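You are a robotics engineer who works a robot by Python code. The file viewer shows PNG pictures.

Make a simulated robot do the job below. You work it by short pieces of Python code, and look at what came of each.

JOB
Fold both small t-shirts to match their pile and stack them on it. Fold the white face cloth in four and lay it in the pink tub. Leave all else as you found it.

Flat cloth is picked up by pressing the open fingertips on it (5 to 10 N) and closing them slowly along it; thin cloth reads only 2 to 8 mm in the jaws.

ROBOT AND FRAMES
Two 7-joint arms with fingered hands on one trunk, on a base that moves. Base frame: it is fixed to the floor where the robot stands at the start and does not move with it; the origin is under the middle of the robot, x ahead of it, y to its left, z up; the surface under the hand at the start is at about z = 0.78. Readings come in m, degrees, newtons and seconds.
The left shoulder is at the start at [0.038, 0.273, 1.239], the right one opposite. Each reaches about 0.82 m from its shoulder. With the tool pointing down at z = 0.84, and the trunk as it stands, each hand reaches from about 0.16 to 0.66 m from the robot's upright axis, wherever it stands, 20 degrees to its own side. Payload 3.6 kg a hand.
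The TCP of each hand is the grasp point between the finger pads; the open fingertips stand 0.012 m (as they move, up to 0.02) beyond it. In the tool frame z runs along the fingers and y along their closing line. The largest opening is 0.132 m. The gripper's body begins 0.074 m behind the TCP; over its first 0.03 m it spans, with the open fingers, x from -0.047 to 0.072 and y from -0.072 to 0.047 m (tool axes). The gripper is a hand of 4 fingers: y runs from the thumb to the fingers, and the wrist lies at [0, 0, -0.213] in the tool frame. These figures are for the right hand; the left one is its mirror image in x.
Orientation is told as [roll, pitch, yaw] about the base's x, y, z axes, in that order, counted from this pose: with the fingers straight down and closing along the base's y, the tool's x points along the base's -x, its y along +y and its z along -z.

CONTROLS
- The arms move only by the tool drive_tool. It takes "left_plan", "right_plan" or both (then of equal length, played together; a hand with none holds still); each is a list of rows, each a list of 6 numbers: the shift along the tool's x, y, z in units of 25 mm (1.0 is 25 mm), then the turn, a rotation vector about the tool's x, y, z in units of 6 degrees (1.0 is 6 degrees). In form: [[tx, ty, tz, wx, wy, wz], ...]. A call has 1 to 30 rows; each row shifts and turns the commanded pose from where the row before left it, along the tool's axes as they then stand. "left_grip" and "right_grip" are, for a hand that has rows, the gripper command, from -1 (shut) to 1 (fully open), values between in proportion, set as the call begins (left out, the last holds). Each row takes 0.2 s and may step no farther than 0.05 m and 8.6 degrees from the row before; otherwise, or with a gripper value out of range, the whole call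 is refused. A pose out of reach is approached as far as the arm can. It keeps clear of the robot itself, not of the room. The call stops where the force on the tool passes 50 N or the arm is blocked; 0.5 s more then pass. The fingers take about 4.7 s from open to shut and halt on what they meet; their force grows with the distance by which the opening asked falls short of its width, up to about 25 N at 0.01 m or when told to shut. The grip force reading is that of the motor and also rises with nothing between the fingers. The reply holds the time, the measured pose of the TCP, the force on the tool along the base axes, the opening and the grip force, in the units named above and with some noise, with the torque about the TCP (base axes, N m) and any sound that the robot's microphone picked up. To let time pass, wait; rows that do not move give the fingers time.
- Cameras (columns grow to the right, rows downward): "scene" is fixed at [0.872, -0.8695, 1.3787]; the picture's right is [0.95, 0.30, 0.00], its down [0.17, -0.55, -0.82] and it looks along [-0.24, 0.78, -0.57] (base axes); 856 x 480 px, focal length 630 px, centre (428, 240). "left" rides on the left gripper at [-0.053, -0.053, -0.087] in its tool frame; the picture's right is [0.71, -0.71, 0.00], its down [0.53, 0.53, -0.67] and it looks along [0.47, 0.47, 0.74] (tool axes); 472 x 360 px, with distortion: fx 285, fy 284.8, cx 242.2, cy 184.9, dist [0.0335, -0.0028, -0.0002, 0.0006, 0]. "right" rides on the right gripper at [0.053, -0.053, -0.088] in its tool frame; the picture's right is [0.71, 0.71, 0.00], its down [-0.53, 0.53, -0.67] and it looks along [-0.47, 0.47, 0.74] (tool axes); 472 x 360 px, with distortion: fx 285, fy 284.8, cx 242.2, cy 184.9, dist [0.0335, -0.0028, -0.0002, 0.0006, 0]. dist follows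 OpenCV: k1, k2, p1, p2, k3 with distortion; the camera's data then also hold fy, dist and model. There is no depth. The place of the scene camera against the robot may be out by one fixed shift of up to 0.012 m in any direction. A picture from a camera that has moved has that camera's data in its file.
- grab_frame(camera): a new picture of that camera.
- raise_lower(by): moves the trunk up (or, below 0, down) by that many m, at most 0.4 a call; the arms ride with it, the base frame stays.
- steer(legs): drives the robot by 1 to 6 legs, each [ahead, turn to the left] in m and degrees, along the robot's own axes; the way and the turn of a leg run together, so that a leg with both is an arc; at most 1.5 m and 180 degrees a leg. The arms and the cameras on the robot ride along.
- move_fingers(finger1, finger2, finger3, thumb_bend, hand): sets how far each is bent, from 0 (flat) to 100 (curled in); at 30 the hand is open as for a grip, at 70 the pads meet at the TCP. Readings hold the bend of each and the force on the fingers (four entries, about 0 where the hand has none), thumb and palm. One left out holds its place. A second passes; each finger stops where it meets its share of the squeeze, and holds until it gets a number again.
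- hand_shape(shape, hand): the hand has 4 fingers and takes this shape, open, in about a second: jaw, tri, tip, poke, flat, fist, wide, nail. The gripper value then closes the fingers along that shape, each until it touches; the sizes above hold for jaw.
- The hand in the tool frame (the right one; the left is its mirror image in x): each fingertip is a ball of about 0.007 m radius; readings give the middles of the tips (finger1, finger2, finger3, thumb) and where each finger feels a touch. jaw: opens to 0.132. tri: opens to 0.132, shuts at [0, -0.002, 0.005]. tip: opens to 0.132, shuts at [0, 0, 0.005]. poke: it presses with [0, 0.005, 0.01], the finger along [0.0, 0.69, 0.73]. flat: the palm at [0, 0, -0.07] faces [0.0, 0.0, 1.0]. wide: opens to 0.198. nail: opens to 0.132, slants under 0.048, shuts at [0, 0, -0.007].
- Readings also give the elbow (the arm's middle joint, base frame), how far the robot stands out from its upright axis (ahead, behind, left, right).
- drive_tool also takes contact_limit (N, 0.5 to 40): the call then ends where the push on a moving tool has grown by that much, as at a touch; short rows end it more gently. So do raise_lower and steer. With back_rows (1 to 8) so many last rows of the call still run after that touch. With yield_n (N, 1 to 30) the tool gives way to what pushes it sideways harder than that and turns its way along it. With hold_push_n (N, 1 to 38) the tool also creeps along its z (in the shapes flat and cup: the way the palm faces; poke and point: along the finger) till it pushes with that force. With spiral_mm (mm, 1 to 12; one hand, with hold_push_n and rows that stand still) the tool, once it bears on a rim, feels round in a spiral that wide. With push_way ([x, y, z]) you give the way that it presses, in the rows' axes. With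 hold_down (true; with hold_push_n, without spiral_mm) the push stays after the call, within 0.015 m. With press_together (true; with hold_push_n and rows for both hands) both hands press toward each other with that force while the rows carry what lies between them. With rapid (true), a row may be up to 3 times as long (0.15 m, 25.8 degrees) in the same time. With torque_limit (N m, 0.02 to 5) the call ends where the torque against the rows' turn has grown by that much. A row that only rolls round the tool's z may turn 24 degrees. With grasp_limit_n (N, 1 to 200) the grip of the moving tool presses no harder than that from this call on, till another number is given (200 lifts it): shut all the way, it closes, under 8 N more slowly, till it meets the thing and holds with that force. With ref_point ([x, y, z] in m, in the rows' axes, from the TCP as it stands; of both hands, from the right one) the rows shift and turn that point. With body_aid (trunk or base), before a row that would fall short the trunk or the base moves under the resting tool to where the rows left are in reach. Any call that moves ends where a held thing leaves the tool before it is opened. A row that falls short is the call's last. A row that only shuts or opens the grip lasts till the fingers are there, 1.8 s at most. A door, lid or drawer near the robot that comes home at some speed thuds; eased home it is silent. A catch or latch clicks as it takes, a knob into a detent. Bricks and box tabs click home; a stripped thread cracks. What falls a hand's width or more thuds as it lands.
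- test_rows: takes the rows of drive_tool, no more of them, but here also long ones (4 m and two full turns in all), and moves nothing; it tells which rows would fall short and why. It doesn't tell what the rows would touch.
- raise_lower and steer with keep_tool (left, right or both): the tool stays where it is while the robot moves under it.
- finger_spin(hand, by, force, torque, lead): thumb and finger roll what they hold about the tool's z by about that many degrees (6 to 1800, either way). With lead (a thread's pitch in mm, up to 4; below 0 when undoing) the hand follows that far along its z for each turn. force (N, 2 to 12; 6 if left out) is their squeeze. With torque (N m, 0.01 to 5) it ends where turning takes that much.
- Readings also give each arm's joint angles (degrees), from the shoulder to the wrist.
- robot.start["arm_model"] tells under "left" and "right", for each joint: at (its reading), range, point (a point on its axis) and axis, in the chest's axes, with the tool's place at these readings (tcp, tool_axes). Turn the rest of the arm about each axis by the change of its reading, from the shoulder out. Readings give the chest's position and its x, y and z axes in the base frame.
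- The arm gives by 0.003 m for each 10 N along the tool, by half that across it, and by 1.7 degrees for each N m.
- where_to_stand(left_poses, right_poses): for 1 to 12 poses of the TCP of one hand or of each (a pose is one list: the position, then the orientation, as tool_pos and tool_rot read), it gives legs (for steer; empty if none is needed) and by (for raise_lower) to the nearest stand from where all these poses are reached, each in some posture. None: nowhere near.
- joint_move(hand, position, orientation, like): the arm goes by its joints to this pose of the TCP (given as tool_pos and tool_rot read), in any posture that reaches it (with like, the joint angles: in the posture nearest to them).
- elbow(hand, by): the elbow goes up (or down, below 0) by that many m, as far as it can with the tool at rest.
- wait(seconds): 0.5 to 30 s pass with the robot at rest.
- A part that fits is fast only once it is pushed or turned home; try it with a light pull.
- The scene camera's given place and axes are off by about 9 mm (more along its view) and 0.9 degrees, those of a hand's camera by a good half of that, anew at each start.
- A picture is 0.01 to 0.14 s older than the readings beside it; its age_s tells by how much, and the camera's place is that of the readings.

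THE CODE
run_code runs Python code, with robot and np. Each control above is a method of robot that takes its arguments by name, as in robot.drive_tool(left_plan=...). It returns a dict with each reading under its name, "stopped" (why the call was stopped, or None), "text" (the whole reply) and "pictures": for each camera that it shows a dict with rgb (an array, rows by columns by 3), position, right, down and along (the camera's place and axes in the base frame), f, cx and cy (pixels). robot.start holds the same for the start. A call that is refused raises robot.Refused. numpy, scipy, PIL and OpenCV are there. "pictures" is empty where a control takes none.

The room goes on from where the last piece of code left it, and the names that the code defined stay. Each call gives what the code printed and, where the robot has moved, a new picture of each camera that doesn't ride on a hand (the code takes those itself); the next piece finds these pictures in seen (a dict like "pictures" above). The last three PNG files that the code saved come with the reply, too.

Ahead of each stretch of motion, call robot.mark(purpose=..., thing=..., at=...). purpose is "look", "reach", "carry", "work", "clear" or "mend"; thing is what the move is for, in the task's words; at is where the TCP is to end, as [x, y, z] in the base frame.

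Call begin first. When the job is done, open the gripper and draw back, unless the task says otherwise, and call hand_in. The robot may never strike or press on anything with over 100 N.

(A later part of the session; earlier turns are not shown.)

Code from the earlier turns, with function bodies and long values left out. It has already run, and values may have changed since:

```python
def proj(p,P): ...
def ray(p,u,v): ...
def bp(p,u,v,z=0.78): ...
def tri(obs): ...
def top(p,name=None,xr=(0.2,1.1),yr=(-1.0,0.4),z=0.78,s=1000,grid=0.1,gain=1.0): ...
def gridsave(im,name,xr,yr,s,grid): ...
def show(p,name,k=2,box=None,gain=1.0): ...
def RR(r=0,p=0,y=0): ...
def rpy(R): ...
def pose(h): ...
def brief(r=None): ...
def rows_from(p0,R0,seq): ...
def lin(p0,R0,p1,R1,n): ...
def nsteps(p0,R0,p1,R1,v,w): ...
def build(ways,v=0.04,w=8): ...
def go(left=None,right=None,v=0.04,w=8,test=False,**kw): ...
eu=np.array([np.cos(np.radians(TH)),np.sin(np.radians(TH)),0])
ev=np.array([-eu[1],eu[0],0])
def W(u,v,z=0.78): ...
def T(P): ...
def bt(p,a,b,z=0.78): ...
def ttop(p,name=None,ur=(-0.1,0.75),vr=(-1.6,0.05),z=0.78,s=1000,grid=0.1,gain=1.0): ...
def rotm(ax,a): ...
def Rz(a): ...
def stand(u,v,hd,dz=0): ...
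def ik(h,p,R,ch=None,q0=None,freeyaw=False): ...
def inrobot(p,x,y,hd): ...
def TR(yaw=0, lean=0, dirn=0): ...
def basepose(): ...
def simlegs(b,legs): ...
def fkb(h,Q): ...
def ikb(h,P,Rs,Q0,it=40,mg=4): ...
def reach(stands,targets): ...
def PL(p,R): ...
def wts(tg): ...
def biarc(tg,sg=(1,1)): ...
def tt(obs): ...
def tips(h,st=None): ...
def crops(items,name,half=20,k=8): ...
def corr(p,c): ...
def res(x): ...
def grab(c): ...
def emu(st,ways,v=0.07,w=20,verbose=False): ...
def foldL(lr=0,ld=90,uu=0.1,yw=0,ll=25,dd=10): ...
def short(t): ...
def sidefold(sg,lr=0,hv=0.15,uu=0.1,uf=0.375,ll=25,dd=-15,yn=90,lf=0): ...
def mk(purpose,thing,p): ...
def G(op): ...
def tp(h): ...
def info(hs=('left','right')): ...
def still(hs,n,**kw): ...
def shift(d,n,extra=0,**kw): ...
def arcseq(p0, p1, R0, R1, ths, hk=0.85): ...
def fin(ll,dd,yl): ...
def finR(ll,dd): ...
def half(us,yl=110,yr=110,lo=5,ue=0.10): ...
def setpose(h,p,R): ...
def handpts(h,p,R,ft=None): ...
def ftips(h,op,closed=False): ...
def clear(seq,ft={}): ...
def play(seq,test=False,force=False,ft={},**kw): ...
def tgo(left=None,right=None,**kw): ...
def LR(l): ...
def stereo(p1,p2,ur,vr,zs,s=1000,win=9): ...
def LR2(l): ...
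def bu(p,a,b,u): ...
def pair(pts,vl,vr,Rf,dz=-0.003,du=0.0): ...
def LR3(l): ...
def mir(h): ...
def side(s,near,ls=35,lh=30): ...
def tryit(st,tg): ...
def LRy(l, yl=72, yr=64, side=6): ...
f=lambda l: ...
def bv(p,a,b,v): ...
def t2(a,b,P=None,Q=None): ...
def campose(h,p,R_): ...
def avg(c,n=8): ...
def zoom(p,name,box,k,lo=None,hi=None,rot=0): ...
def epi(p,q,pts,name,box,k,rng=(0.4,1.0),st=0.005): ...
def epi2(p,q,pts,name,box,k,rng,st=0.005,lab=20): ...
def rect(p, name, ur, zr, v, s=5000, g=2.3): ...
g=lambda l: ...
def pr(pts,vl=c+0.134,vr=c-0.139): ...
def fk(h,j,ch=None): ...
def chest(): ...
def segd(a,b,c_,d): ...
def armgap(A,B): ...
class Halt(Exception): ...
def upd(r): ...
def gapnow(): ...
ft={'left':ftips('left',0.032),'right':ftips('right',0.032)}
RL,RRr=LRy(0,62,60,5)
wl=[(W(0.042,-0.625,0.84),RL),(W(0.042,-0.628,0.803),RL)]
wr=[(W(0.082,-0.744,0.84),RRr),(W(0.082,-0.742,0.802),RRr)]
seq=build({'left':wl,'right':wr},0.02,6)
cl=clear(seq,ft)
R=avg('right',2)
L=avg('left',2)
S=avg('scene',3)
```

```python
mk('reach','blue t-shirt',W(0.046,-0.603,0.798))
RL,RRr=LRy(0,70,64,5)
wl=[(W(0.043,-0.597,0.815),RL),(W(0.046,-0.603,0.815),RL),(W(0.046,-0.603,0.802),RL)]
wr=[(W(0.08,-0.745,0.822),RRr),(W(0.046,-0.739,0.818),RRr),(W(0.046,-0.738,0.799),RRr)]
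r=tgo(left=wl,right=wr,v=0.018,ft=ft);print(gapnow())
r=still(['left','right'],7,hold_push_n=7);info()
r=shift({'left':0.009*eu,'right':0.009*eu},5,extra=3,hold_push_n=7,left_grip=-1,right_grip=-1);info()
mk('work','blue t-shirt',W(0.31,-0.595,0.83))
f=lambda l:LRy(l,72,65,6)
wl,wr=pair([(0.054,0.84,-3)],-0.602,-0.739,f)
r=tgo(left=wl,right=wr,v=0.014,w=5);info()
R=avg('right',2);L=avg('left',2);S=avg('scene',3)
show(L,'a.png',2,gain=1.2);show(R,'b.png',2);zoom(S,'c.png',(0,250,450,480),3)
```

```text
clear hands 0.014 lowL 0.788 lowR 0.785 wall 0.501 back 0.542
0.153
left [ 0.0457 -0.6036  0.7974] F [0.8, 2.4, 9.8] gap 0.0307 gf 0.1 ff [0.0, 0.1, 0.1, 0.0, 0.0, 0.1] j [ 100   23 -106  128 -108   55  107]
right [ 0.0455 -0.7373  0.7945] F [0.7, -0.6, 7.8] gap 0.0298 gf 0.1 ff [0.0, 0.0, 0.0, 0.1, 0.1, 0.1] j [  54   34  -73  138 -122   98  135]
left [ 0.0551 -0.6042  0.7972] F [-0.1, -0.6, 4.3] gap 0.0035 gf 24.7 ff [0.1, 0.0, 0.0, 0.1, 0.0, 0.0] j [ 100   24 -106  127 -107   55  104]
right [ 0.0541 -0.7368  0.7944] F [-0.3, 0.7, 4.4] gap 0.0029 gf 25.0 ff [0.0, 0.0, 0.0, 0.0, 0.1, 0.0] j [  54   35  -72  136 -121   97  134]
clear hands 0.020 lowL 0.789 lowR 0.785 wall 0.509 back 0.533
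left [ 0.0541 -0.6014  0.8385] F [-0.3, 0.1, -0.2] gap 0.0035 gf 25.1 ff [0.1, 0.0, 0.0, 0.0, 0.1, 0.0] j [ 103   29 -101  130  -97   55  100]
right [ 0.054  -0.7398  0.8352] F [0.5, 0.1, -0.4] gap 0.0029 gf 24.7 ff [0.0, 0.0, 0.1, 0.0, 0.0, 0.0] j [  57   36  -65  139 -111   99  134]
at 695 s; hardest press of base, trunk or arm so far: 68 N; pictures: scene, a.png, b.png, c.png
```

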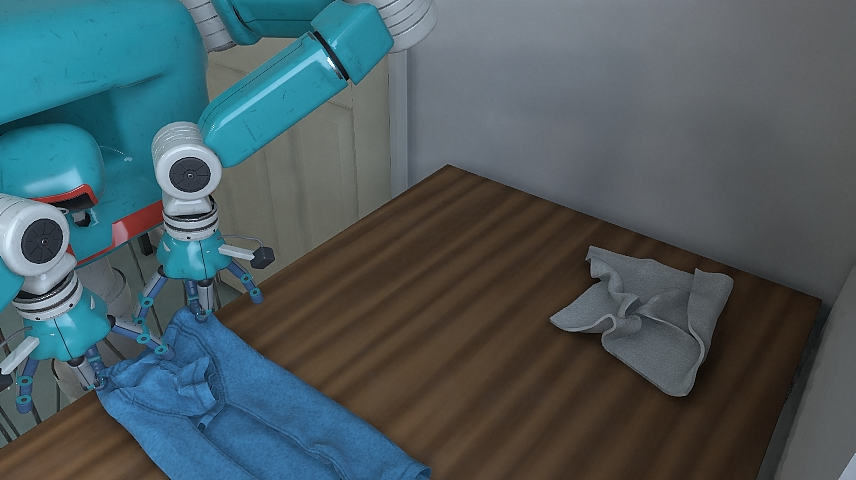

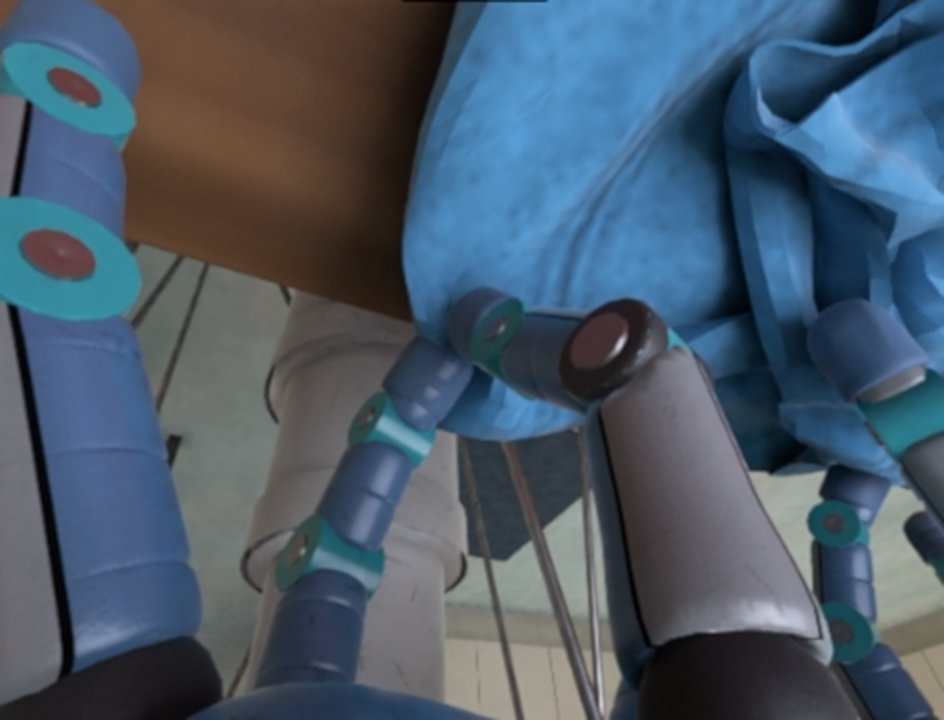

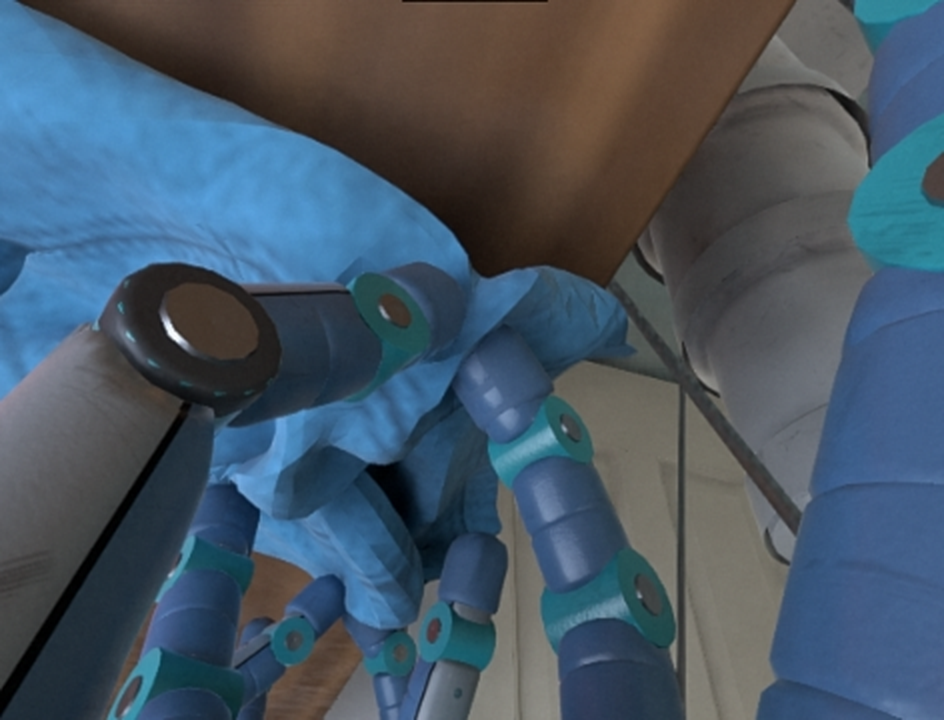

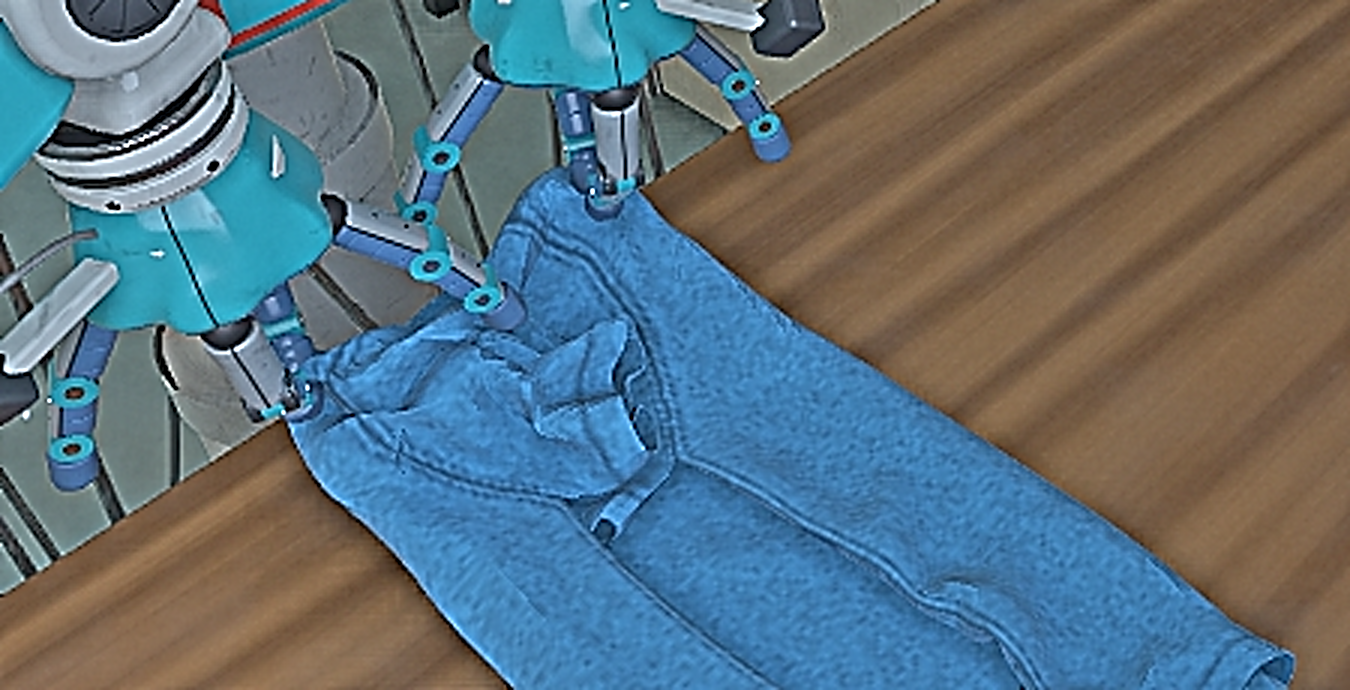

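```python
wl,wr=pair([(0.056,0.89,-4),(0.07,0.935,-7),(0.115,0.948,-12),(0.165,0.94,-17)],-0.598,-0.735,f)
r=tgo(left=wl,right=wr,v=0.018,w=5);info();print(gapnow())
R=avg('right',2);L=avg('left',2);S=avg('scene',3)
show(L,'a.png',2,gain=1.2);show(R,'b.png',2)
ttop(S,'c.png',ur=(0.05,0.45),vr=(-0.85,-0.5),z=0.787,s=2400,grid=0.05,gain=1.3)
```

```text
clear hands 0.031 lowL 0.825 lowR 0.824 wall 0.508 back 0.395
left [ 0.164  -0.598   0.9401] F [-0.2, 0.3, 0.0] gap 0.0035 gf 25.2 ff [0.0, 0.0, 0.0, 0.0, 0.1, 0.0] j [102  37 -88 102 -60  74  58]
right [ 0.1656 -0.7351  0.9361] F [1.1, -0.2, 0.6] gap 0.0026 gf 24.3 ff [0.1, 0.1, 0.0, 0.1, 0.0, 0.0] j [ 73  40 -55 109 -78 100 111]
0.159
at 700 s; hardest press of base, trunk or arm so far: 68 N; pictures: scene, a.png, b.png, c.png
```

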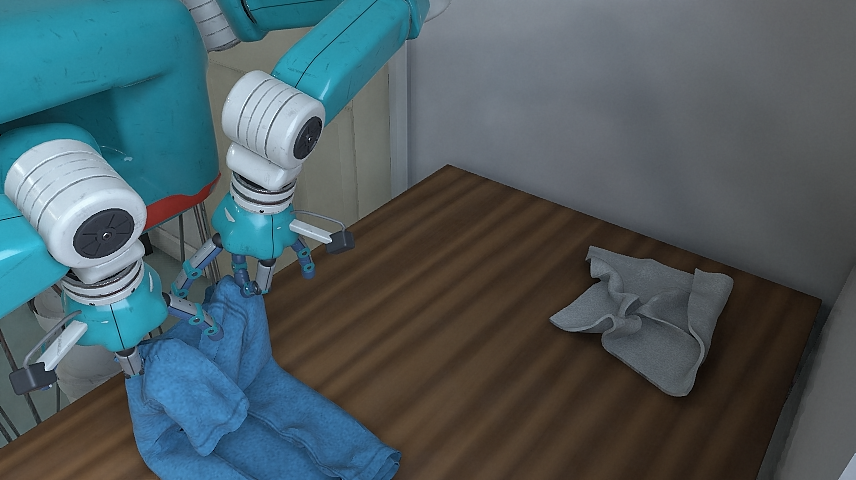

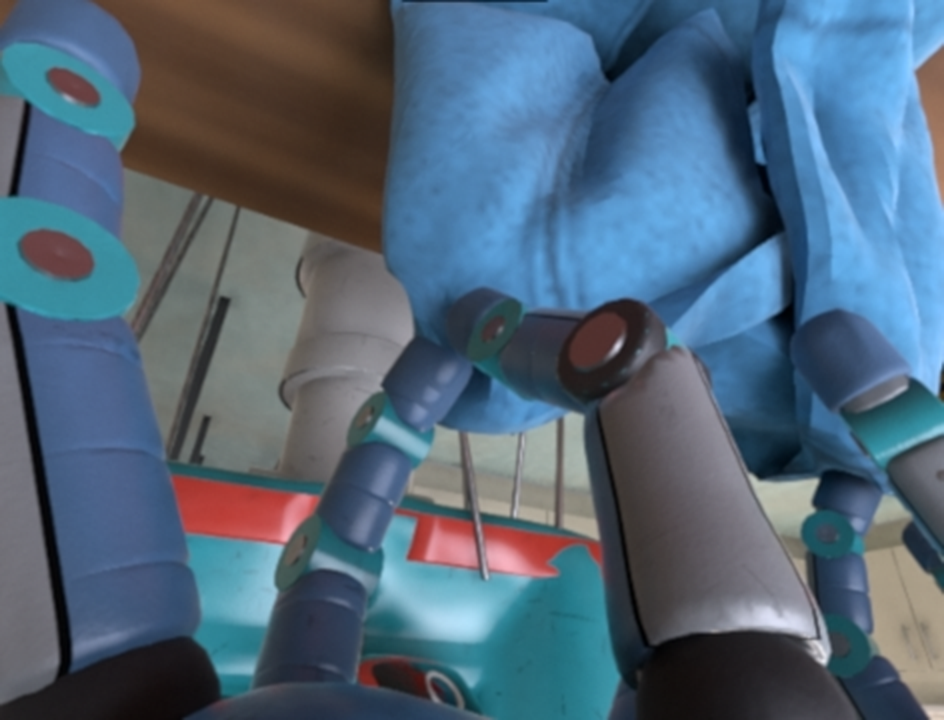

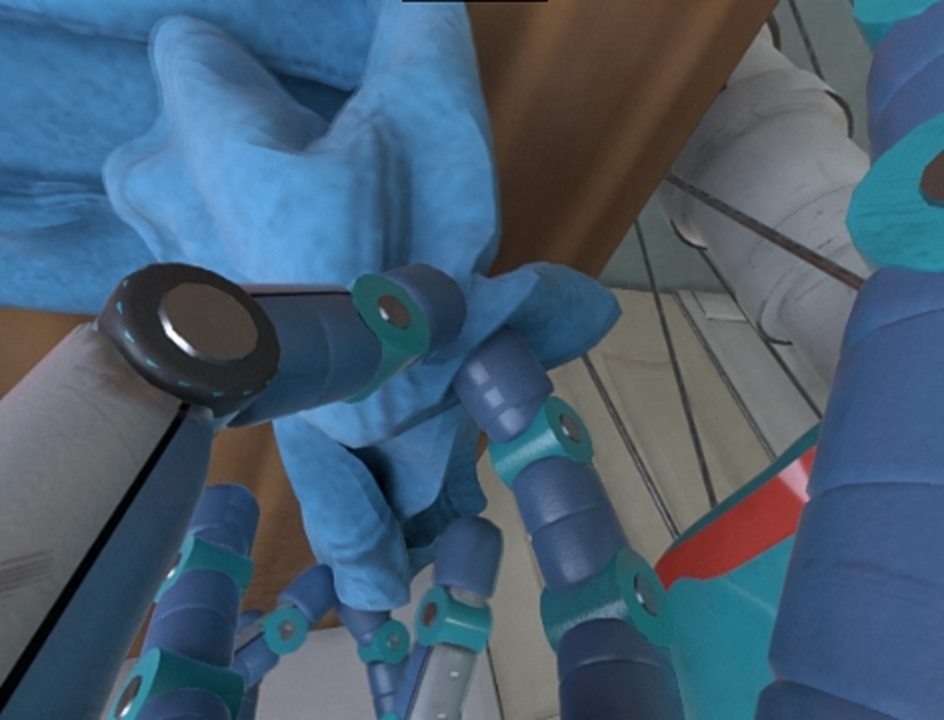

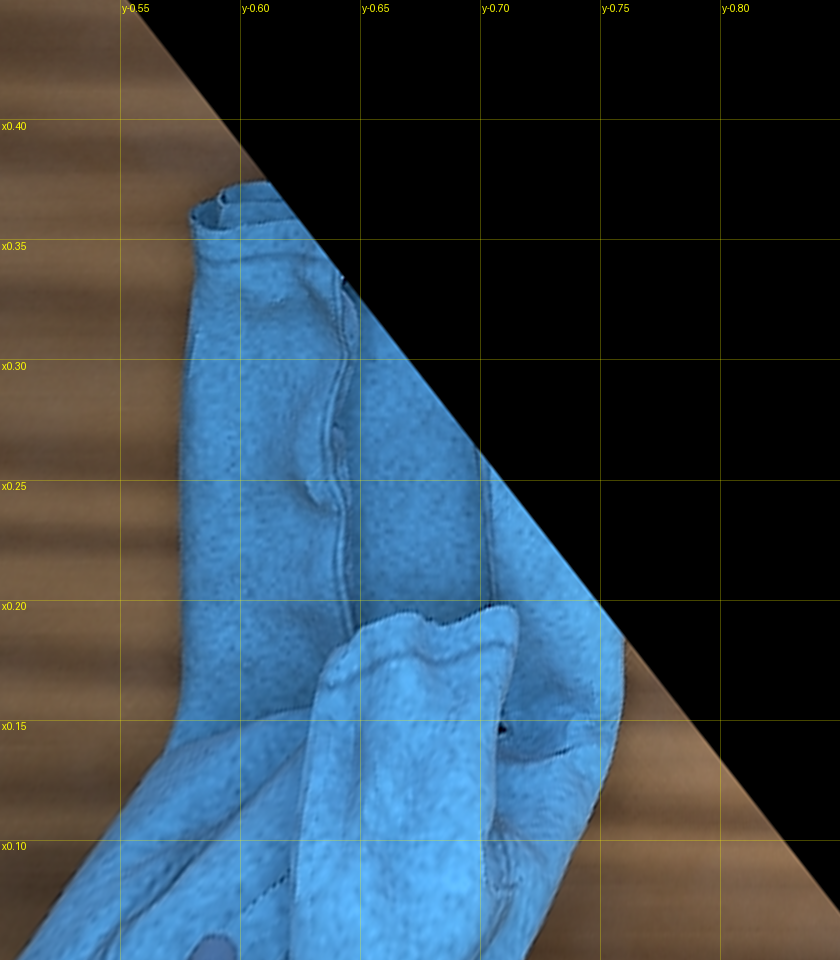

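```python
wl,wr=pair([(0.225,0.917,-23),(0.27,0.88,-29),(0.30,0.834,-34)],-0.597,-0.734,f)
r=tgo(left=wl,right=wr,v=0.018,w=5);info();print(gapnow())
R=avg('right',2);L=avg('left',2);S=avg('scene',3)
show(L,'a.png',2,gain=1.2);show(R,'b.png',2);zoom(S,'c.png',(0,250,450,480),3)
```

```text
clear hands 0.032 lowL 0.803 lowR 0.809 wall 0.507 back 0.203
Traceback (most recent call last):
  File "code219", line 2, in <module>
    r=tgo(left=wl,right=wr,v=0.018,w=5);info();print(gapnow())
  File "code53", line 44, in tgo
    if 'every row' not in t['text']: raise Exception(t['text'])
                                     ^^^^^^^^^^^^^^^^^^^^^^^^^^
Exception: left hand would fall short: row 12 (row 12: the arm is stretched; short by 0.012 m and 1.0 degrees; the last pose is in reach with the trunk moved by -0.05 m; with body_aid the robot looks for a place from which the rows are in reach)
left fingertips at the last pose, as now bent (base frame): [[0.691, -0.396, 0.811], [0.645, -0.453, 0.834], [0.609, -0.517, 0.851], [0.653, -0.46, 0.829]]
right fingertips at the last pose, as now bent (base frame): [[0.55, -0.639, 0.839], [0.596, -0.578, 0.832], [0.652, -0.53, 0.817], [0.604, -0.587, 0.824]]
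at 702 s; hardest press of base, trunk or arm so far: 68 N; pictures: scene
```

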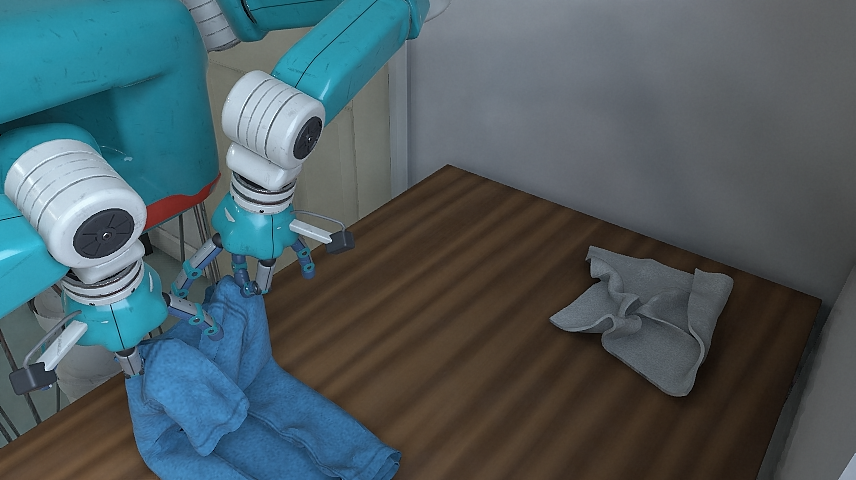

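```python
wl,wr=pair([(0.225,0.917,-22),(0.27,0.88,-26),(0.30,0.834,-28)],-0.597,-0.734,f)
r=tgo(left=wl,right=wr,v=0.018,w=5);info();print(gapnow())
R=avg('right',2);L=avg('left',2);S=avg('scene',3)
show(L,'a.png',2,gain=1.2);show(R,'b.png',2);zoom(S,'c.png',(0,250,450,480),3)
```

```text
clear hands 0.032 lowL 0.805 lowR 0.812 wall 0.507 back 0.222
left [ 0.3008 -0.597   0.8339] F [-0.5, 0.2, 0.2] gap 0.0035 gf 24.9 ff [0.1, 0.1, 0.1, 0.0, 0.1, 0.0] j [ 89   9 -91  32 -57  95  17]
right [ 0.2997 -0.7345  0.8301] F [1.9, -0.4, 1.2] gap 0.0026 gf 25.3 ff [0.1, 0.0, 0.0, 0.0, 0.0, 0.0] j [ 76  23 -66  52 -80 101  71]
0.159
at 705 s; hardest press of base, trunk or arm so far: 68 N; pictures: scene, a.png, b.png, c.png
```

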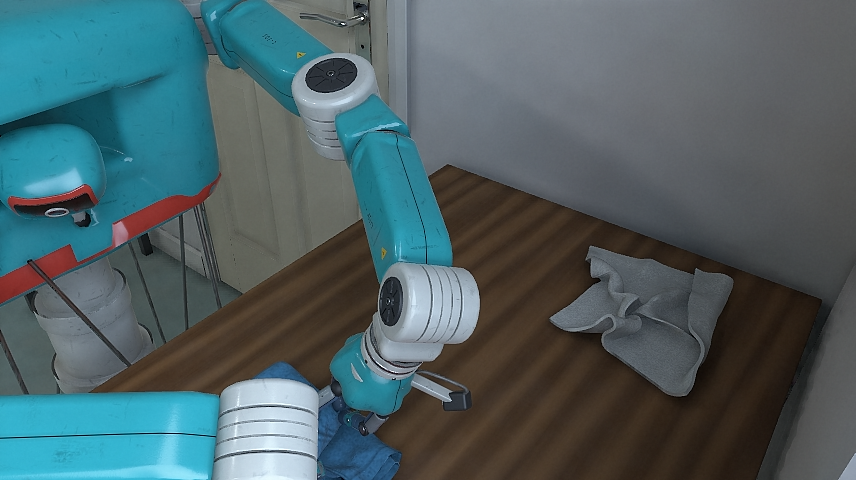

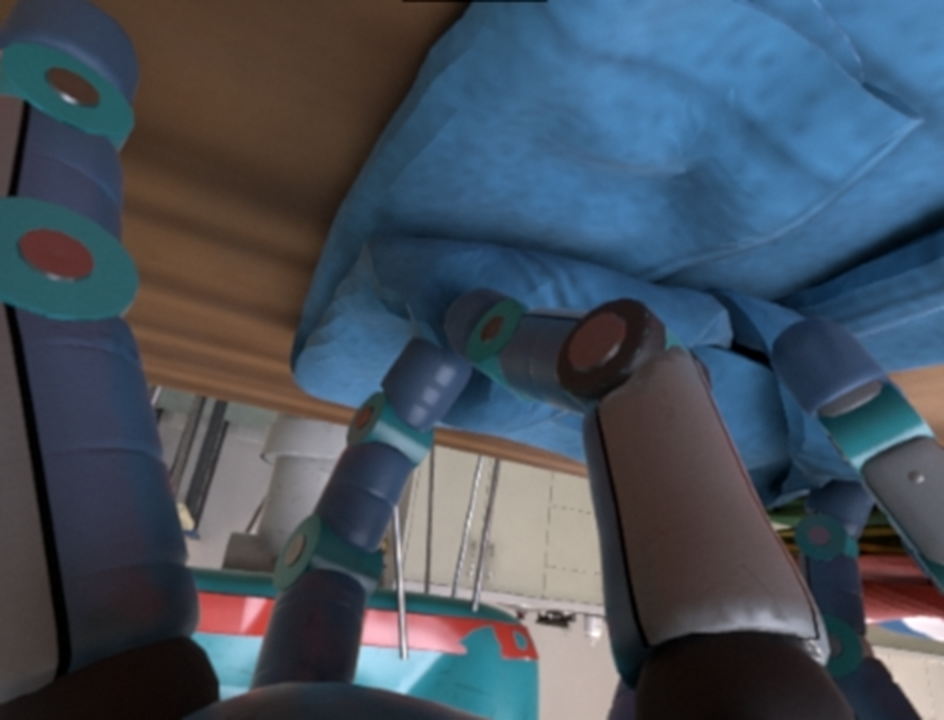

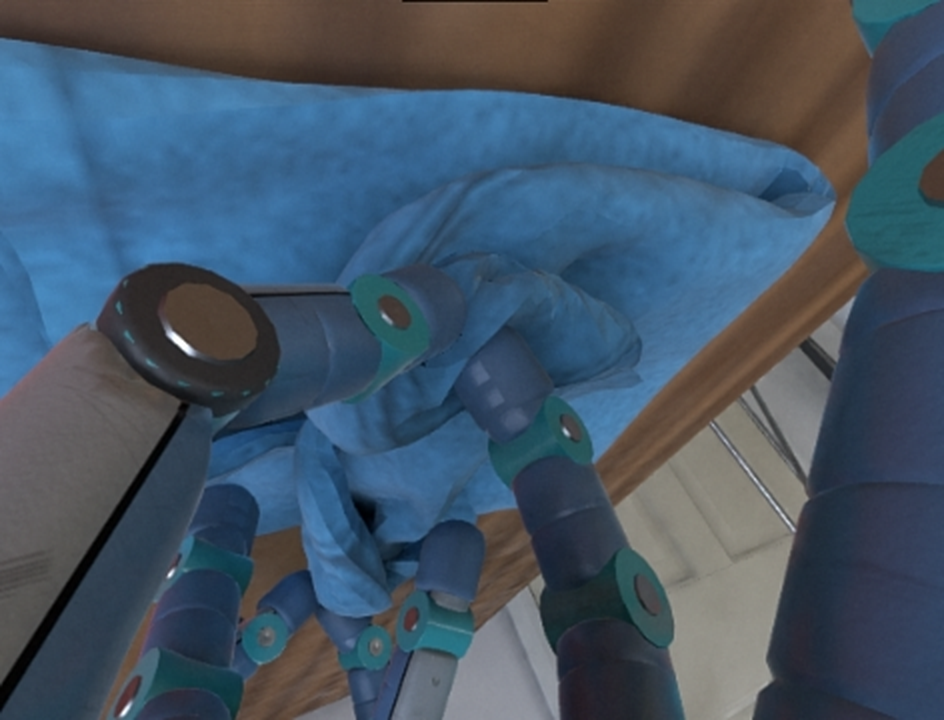

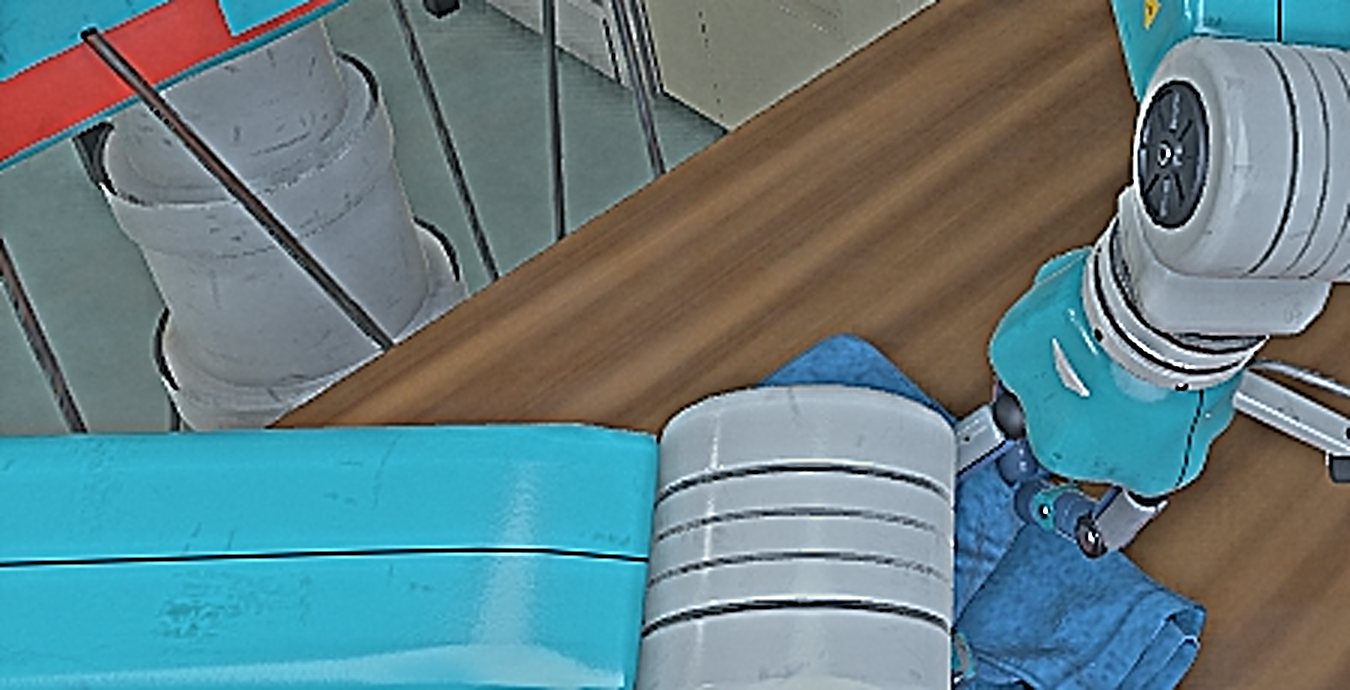

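```python
print(bt(S,282,362,0.80))
mk('clear','blue t-shirt',W(0.33,-0.597,0.885))
r=still(['left','right'],4,left_grip=G(0.03),right_grip=G(0.03))
wl,wr=pair([(0.318,0.842,-22),(0.335,0.872,-10),(0.30,0.895,4)],-0.596,-0.738,f)
r=tgo(left=wl,right=wr,v=0.015,w=5,left_grip=G(0.045),right_grip=G(0.045));info();print(gapnow())
R=avg('right',2);L=avg('left',2);S=avg('scene',3)
show(L,'a.png',2,gain=1.2);show(R,'b.png',2);zoom(S,'c.png',(150,300,450,480),4)
```

```text
[ 0.1677 -0.5755  0.8   ]
clear hands 0.020 lowL 0.813 lowR 0.809 wall 0.498 back 0.221
left [ 0.2998 -0.5958  0.8948] F [-0.3, 0.3, -0.1] gap 0.0432 gf 0.1 ff [0.0, 0.0, 0.1, 0.1, 0.0, 0.0] j [103  32 -98  86 -75  62  50]
right [ 0.2994 -0.7374  0.8929] F [-0.1, 0.0, -0.5] gap 0.0438 gf 0.1 ff [0.1, 0.1, 0.0, 0.0, 0.0, 0.1] j [ 78  41 -66  96 -98  86  97]
0.164
at 709 s; hardest press of base, trunk or arm so far: 68 N; pictures: scene, a.png, b.png, c.png
```

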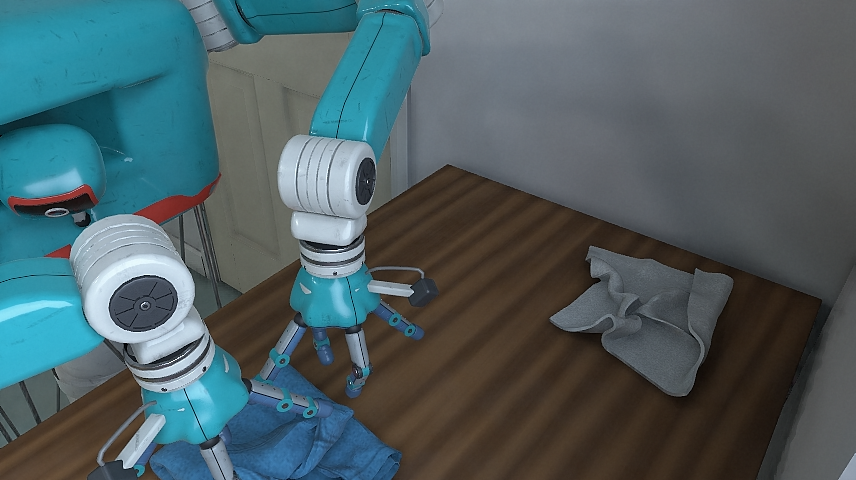

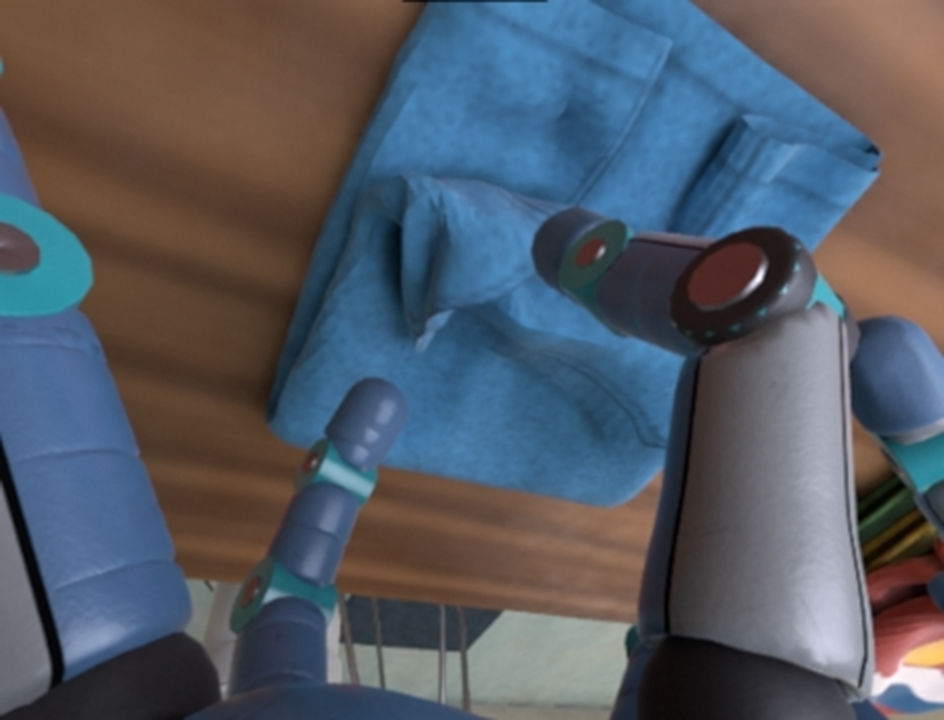

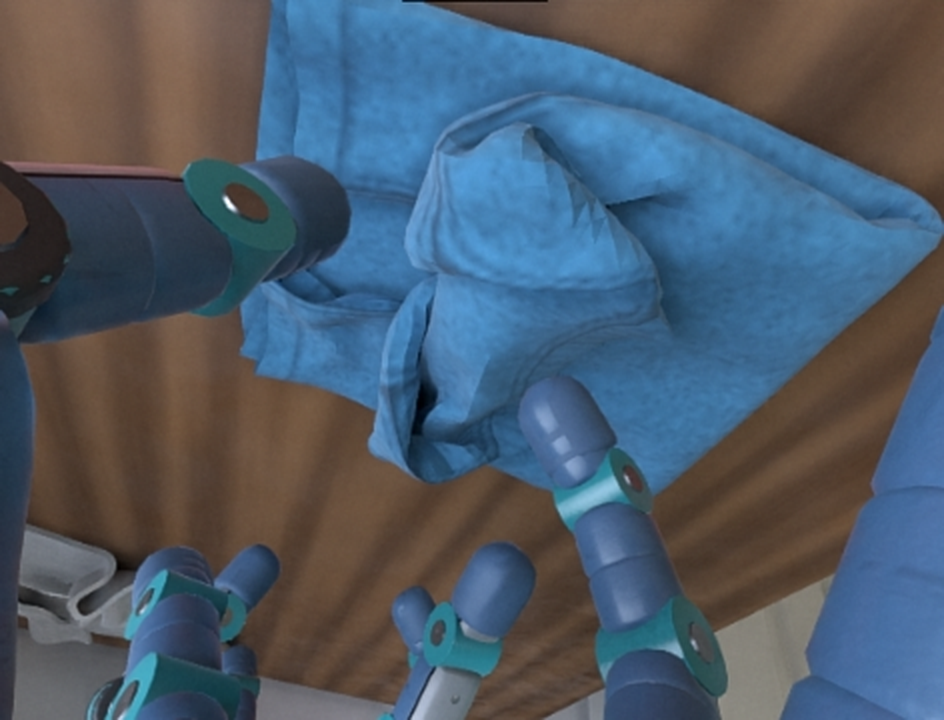

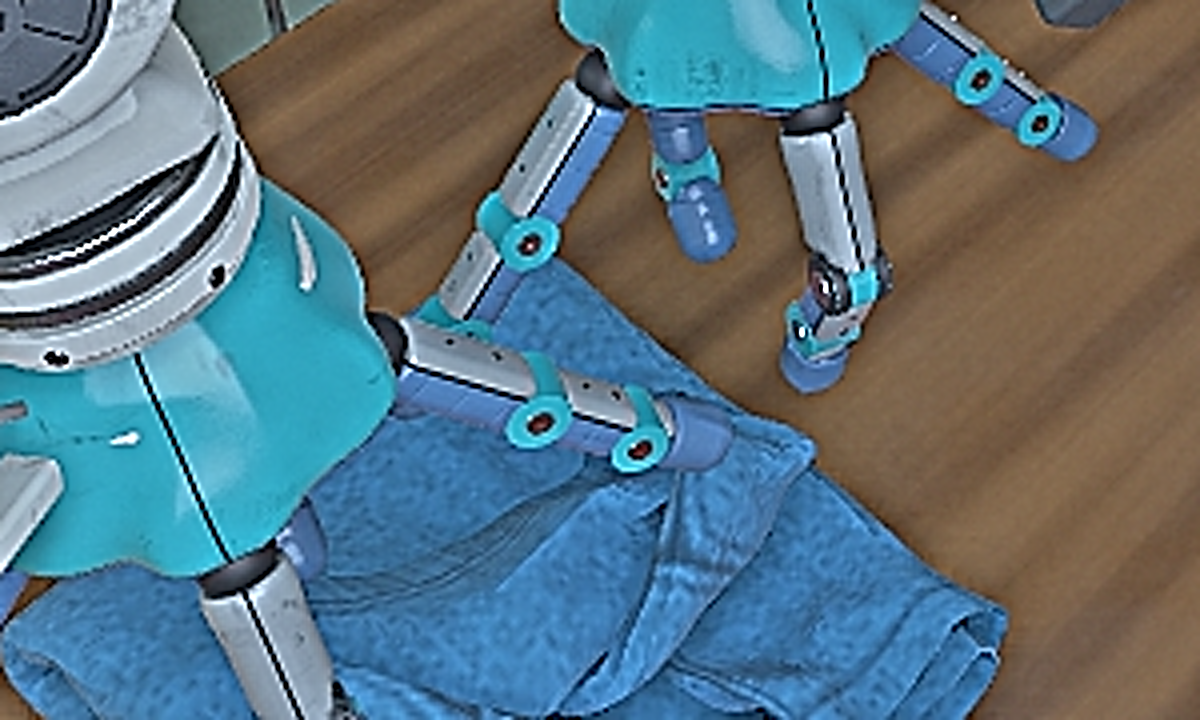

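```python
print('left neck tip',tt([(L,422/2,350/2),(R,493/2,455/2)]))
print('left corner',tt([(L,405/2,176/2),(R,371/2,447/2),(S,150+812/4,300+445/4)]))
print('neckline',tt([(L,655/2,440/2),(S,150+350/4,300+600/4)]))
for z in (0.81,0.82,0.83): print(z,'right tip',bt(R,668/2,330/2,z),'right corner',bt(R,440/2,140/2,z),bt(R,530/2,122/2,z))
ttop(R,'b.png',ur=(0.14,0.42),vr=(-0.8,-0.54),z=0.815,s=3500,grid=0.025,gain=1.0)
ttop(L,'a.png',ur=(0.14,0.42),vr=(-0.8,-0.54),z=0.815,s=3500,grid=0.025,gain=1.2)
```

```text
left neck tip (array([ 0.251, -0.614,  0.823]), [[np.float64(2.0), np.float64(-4.1)], [np.float64(2.5), np.float64(2.9)]])
left corner (array([ 0.301, -0.587,  0.816]), [[np.float64(0.9), np.float64(0.2)], [np.float64(1.0), np.float64(0.8)], [np.float64(0.8), np.float64(0.5)]])
neckline (array([ 0.256, -0.707,  0.843]), [[np.float64(1.2), np.float64(-3.7)], [np.float64(-1.7), np.float64(-2.4)]])
0.81 right tip [ 0.2214 -0.6969  0.81  ] right corner [ 0.313  -0.7306  0.81  ] [ 0.2923 -0.7442  0.81  ]
0.82 right tip [ 0.2273 -0.7042  0.82  ] right corner [ 0.3128 -0.7357  0.82  ] [ 0.2935 -0.7483  0.82  ]
0.83 right tip [ 0.2332 -0.7115  0.83  ] right corner [ 0.3126 -0.7407  0.83  ] [ 0.2947 -0.7525  0.83  ]
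at 709 s; hardest press of base, trunk or arm so far: 68 N; pictures: b.png, a.png
```

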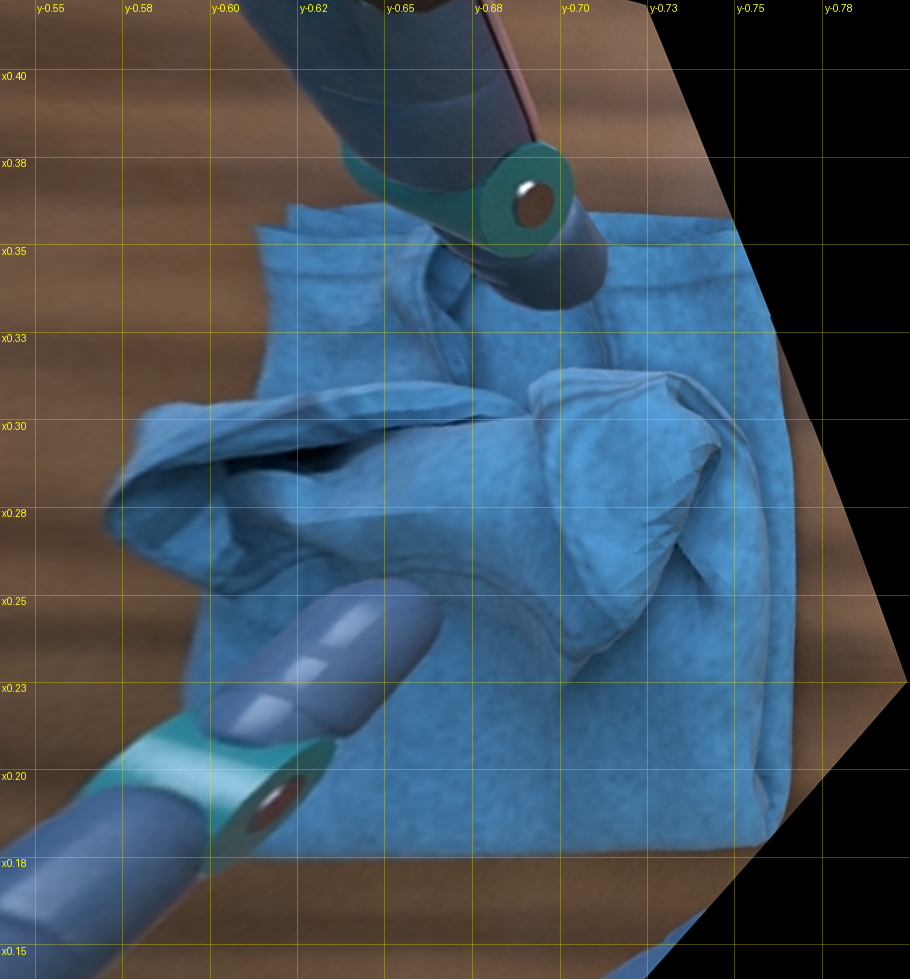

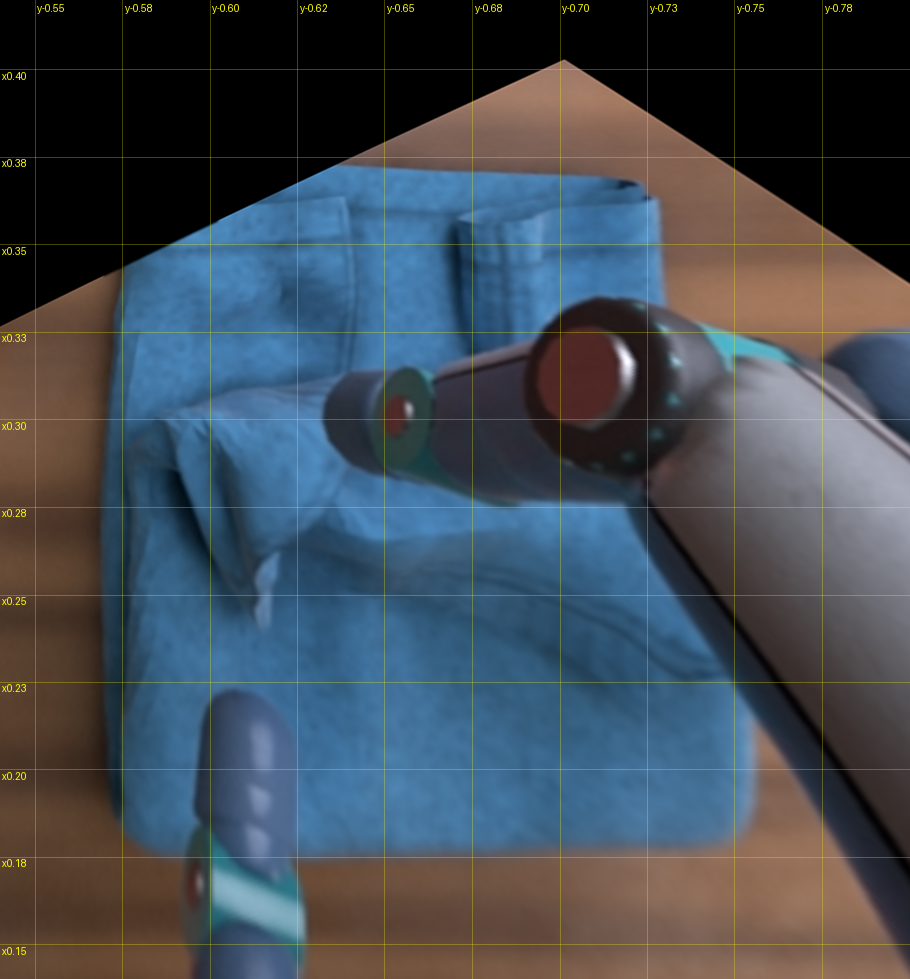

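```python
mk('work','blue t-shirt',W(0.385,-0.607,0.835))
ft={'left':ftips('left',0.045),'right':ftips('right',0.045)}
wl,wr=pair([(0.245,0.885,18),(0.232,0.858,25),(0.234,0.837,25)],-0.606,-0.736,f,dz=0.001)
sl,sr=pair([(0.29,0.837,25),(0.34,0.835,25)],-0.606,-0.736,f,dz=-0.001)
r=tgo(left=wl,right=wr,v=[0.025,0.015,0.01],w=6,ft=ft)
r=tgo(left=sl,right=sr,v=0.011);info();print(gapnow())
R=avg('right',2);L=avg('left',2);S=avg('scene',3)
show(L,'a.png',2,gain=1.2);show(R,'b.png',2);zoom(S,'c.png',(150,300,450,480),4)
```

```text
clear hands 0.010 lowL 0.812 lowR 0.811 wall 0.500 back 0.308
clear hands 0.011 lowL 0.809 lowR 0.809 wall 0.507 back 0.300
left [ 0.3403 -0.6052  0.835 ] F [0.0, 0.5, -0.1] gap 0.0432 gf 0.0 ff [0.0, 0.0, 0.0, 0.0, 0.0, 0.0] j [ 103   26 -110   91 -106   47   77]
right [ 0.3402 -0.7369  0.8338] F [-1.6, 0.7, -1.2] gap 0.0438 gf 0.0 ff [0.0, 0.1, 0.0, 0.0, 0.0, 0.1] j [  73   40  -74  101 -126   74  107]
0.153
at 713 s; hardest press of base, trunk or arm so far: 68 N; pictures: scene, a.png, b.png, c.png
```

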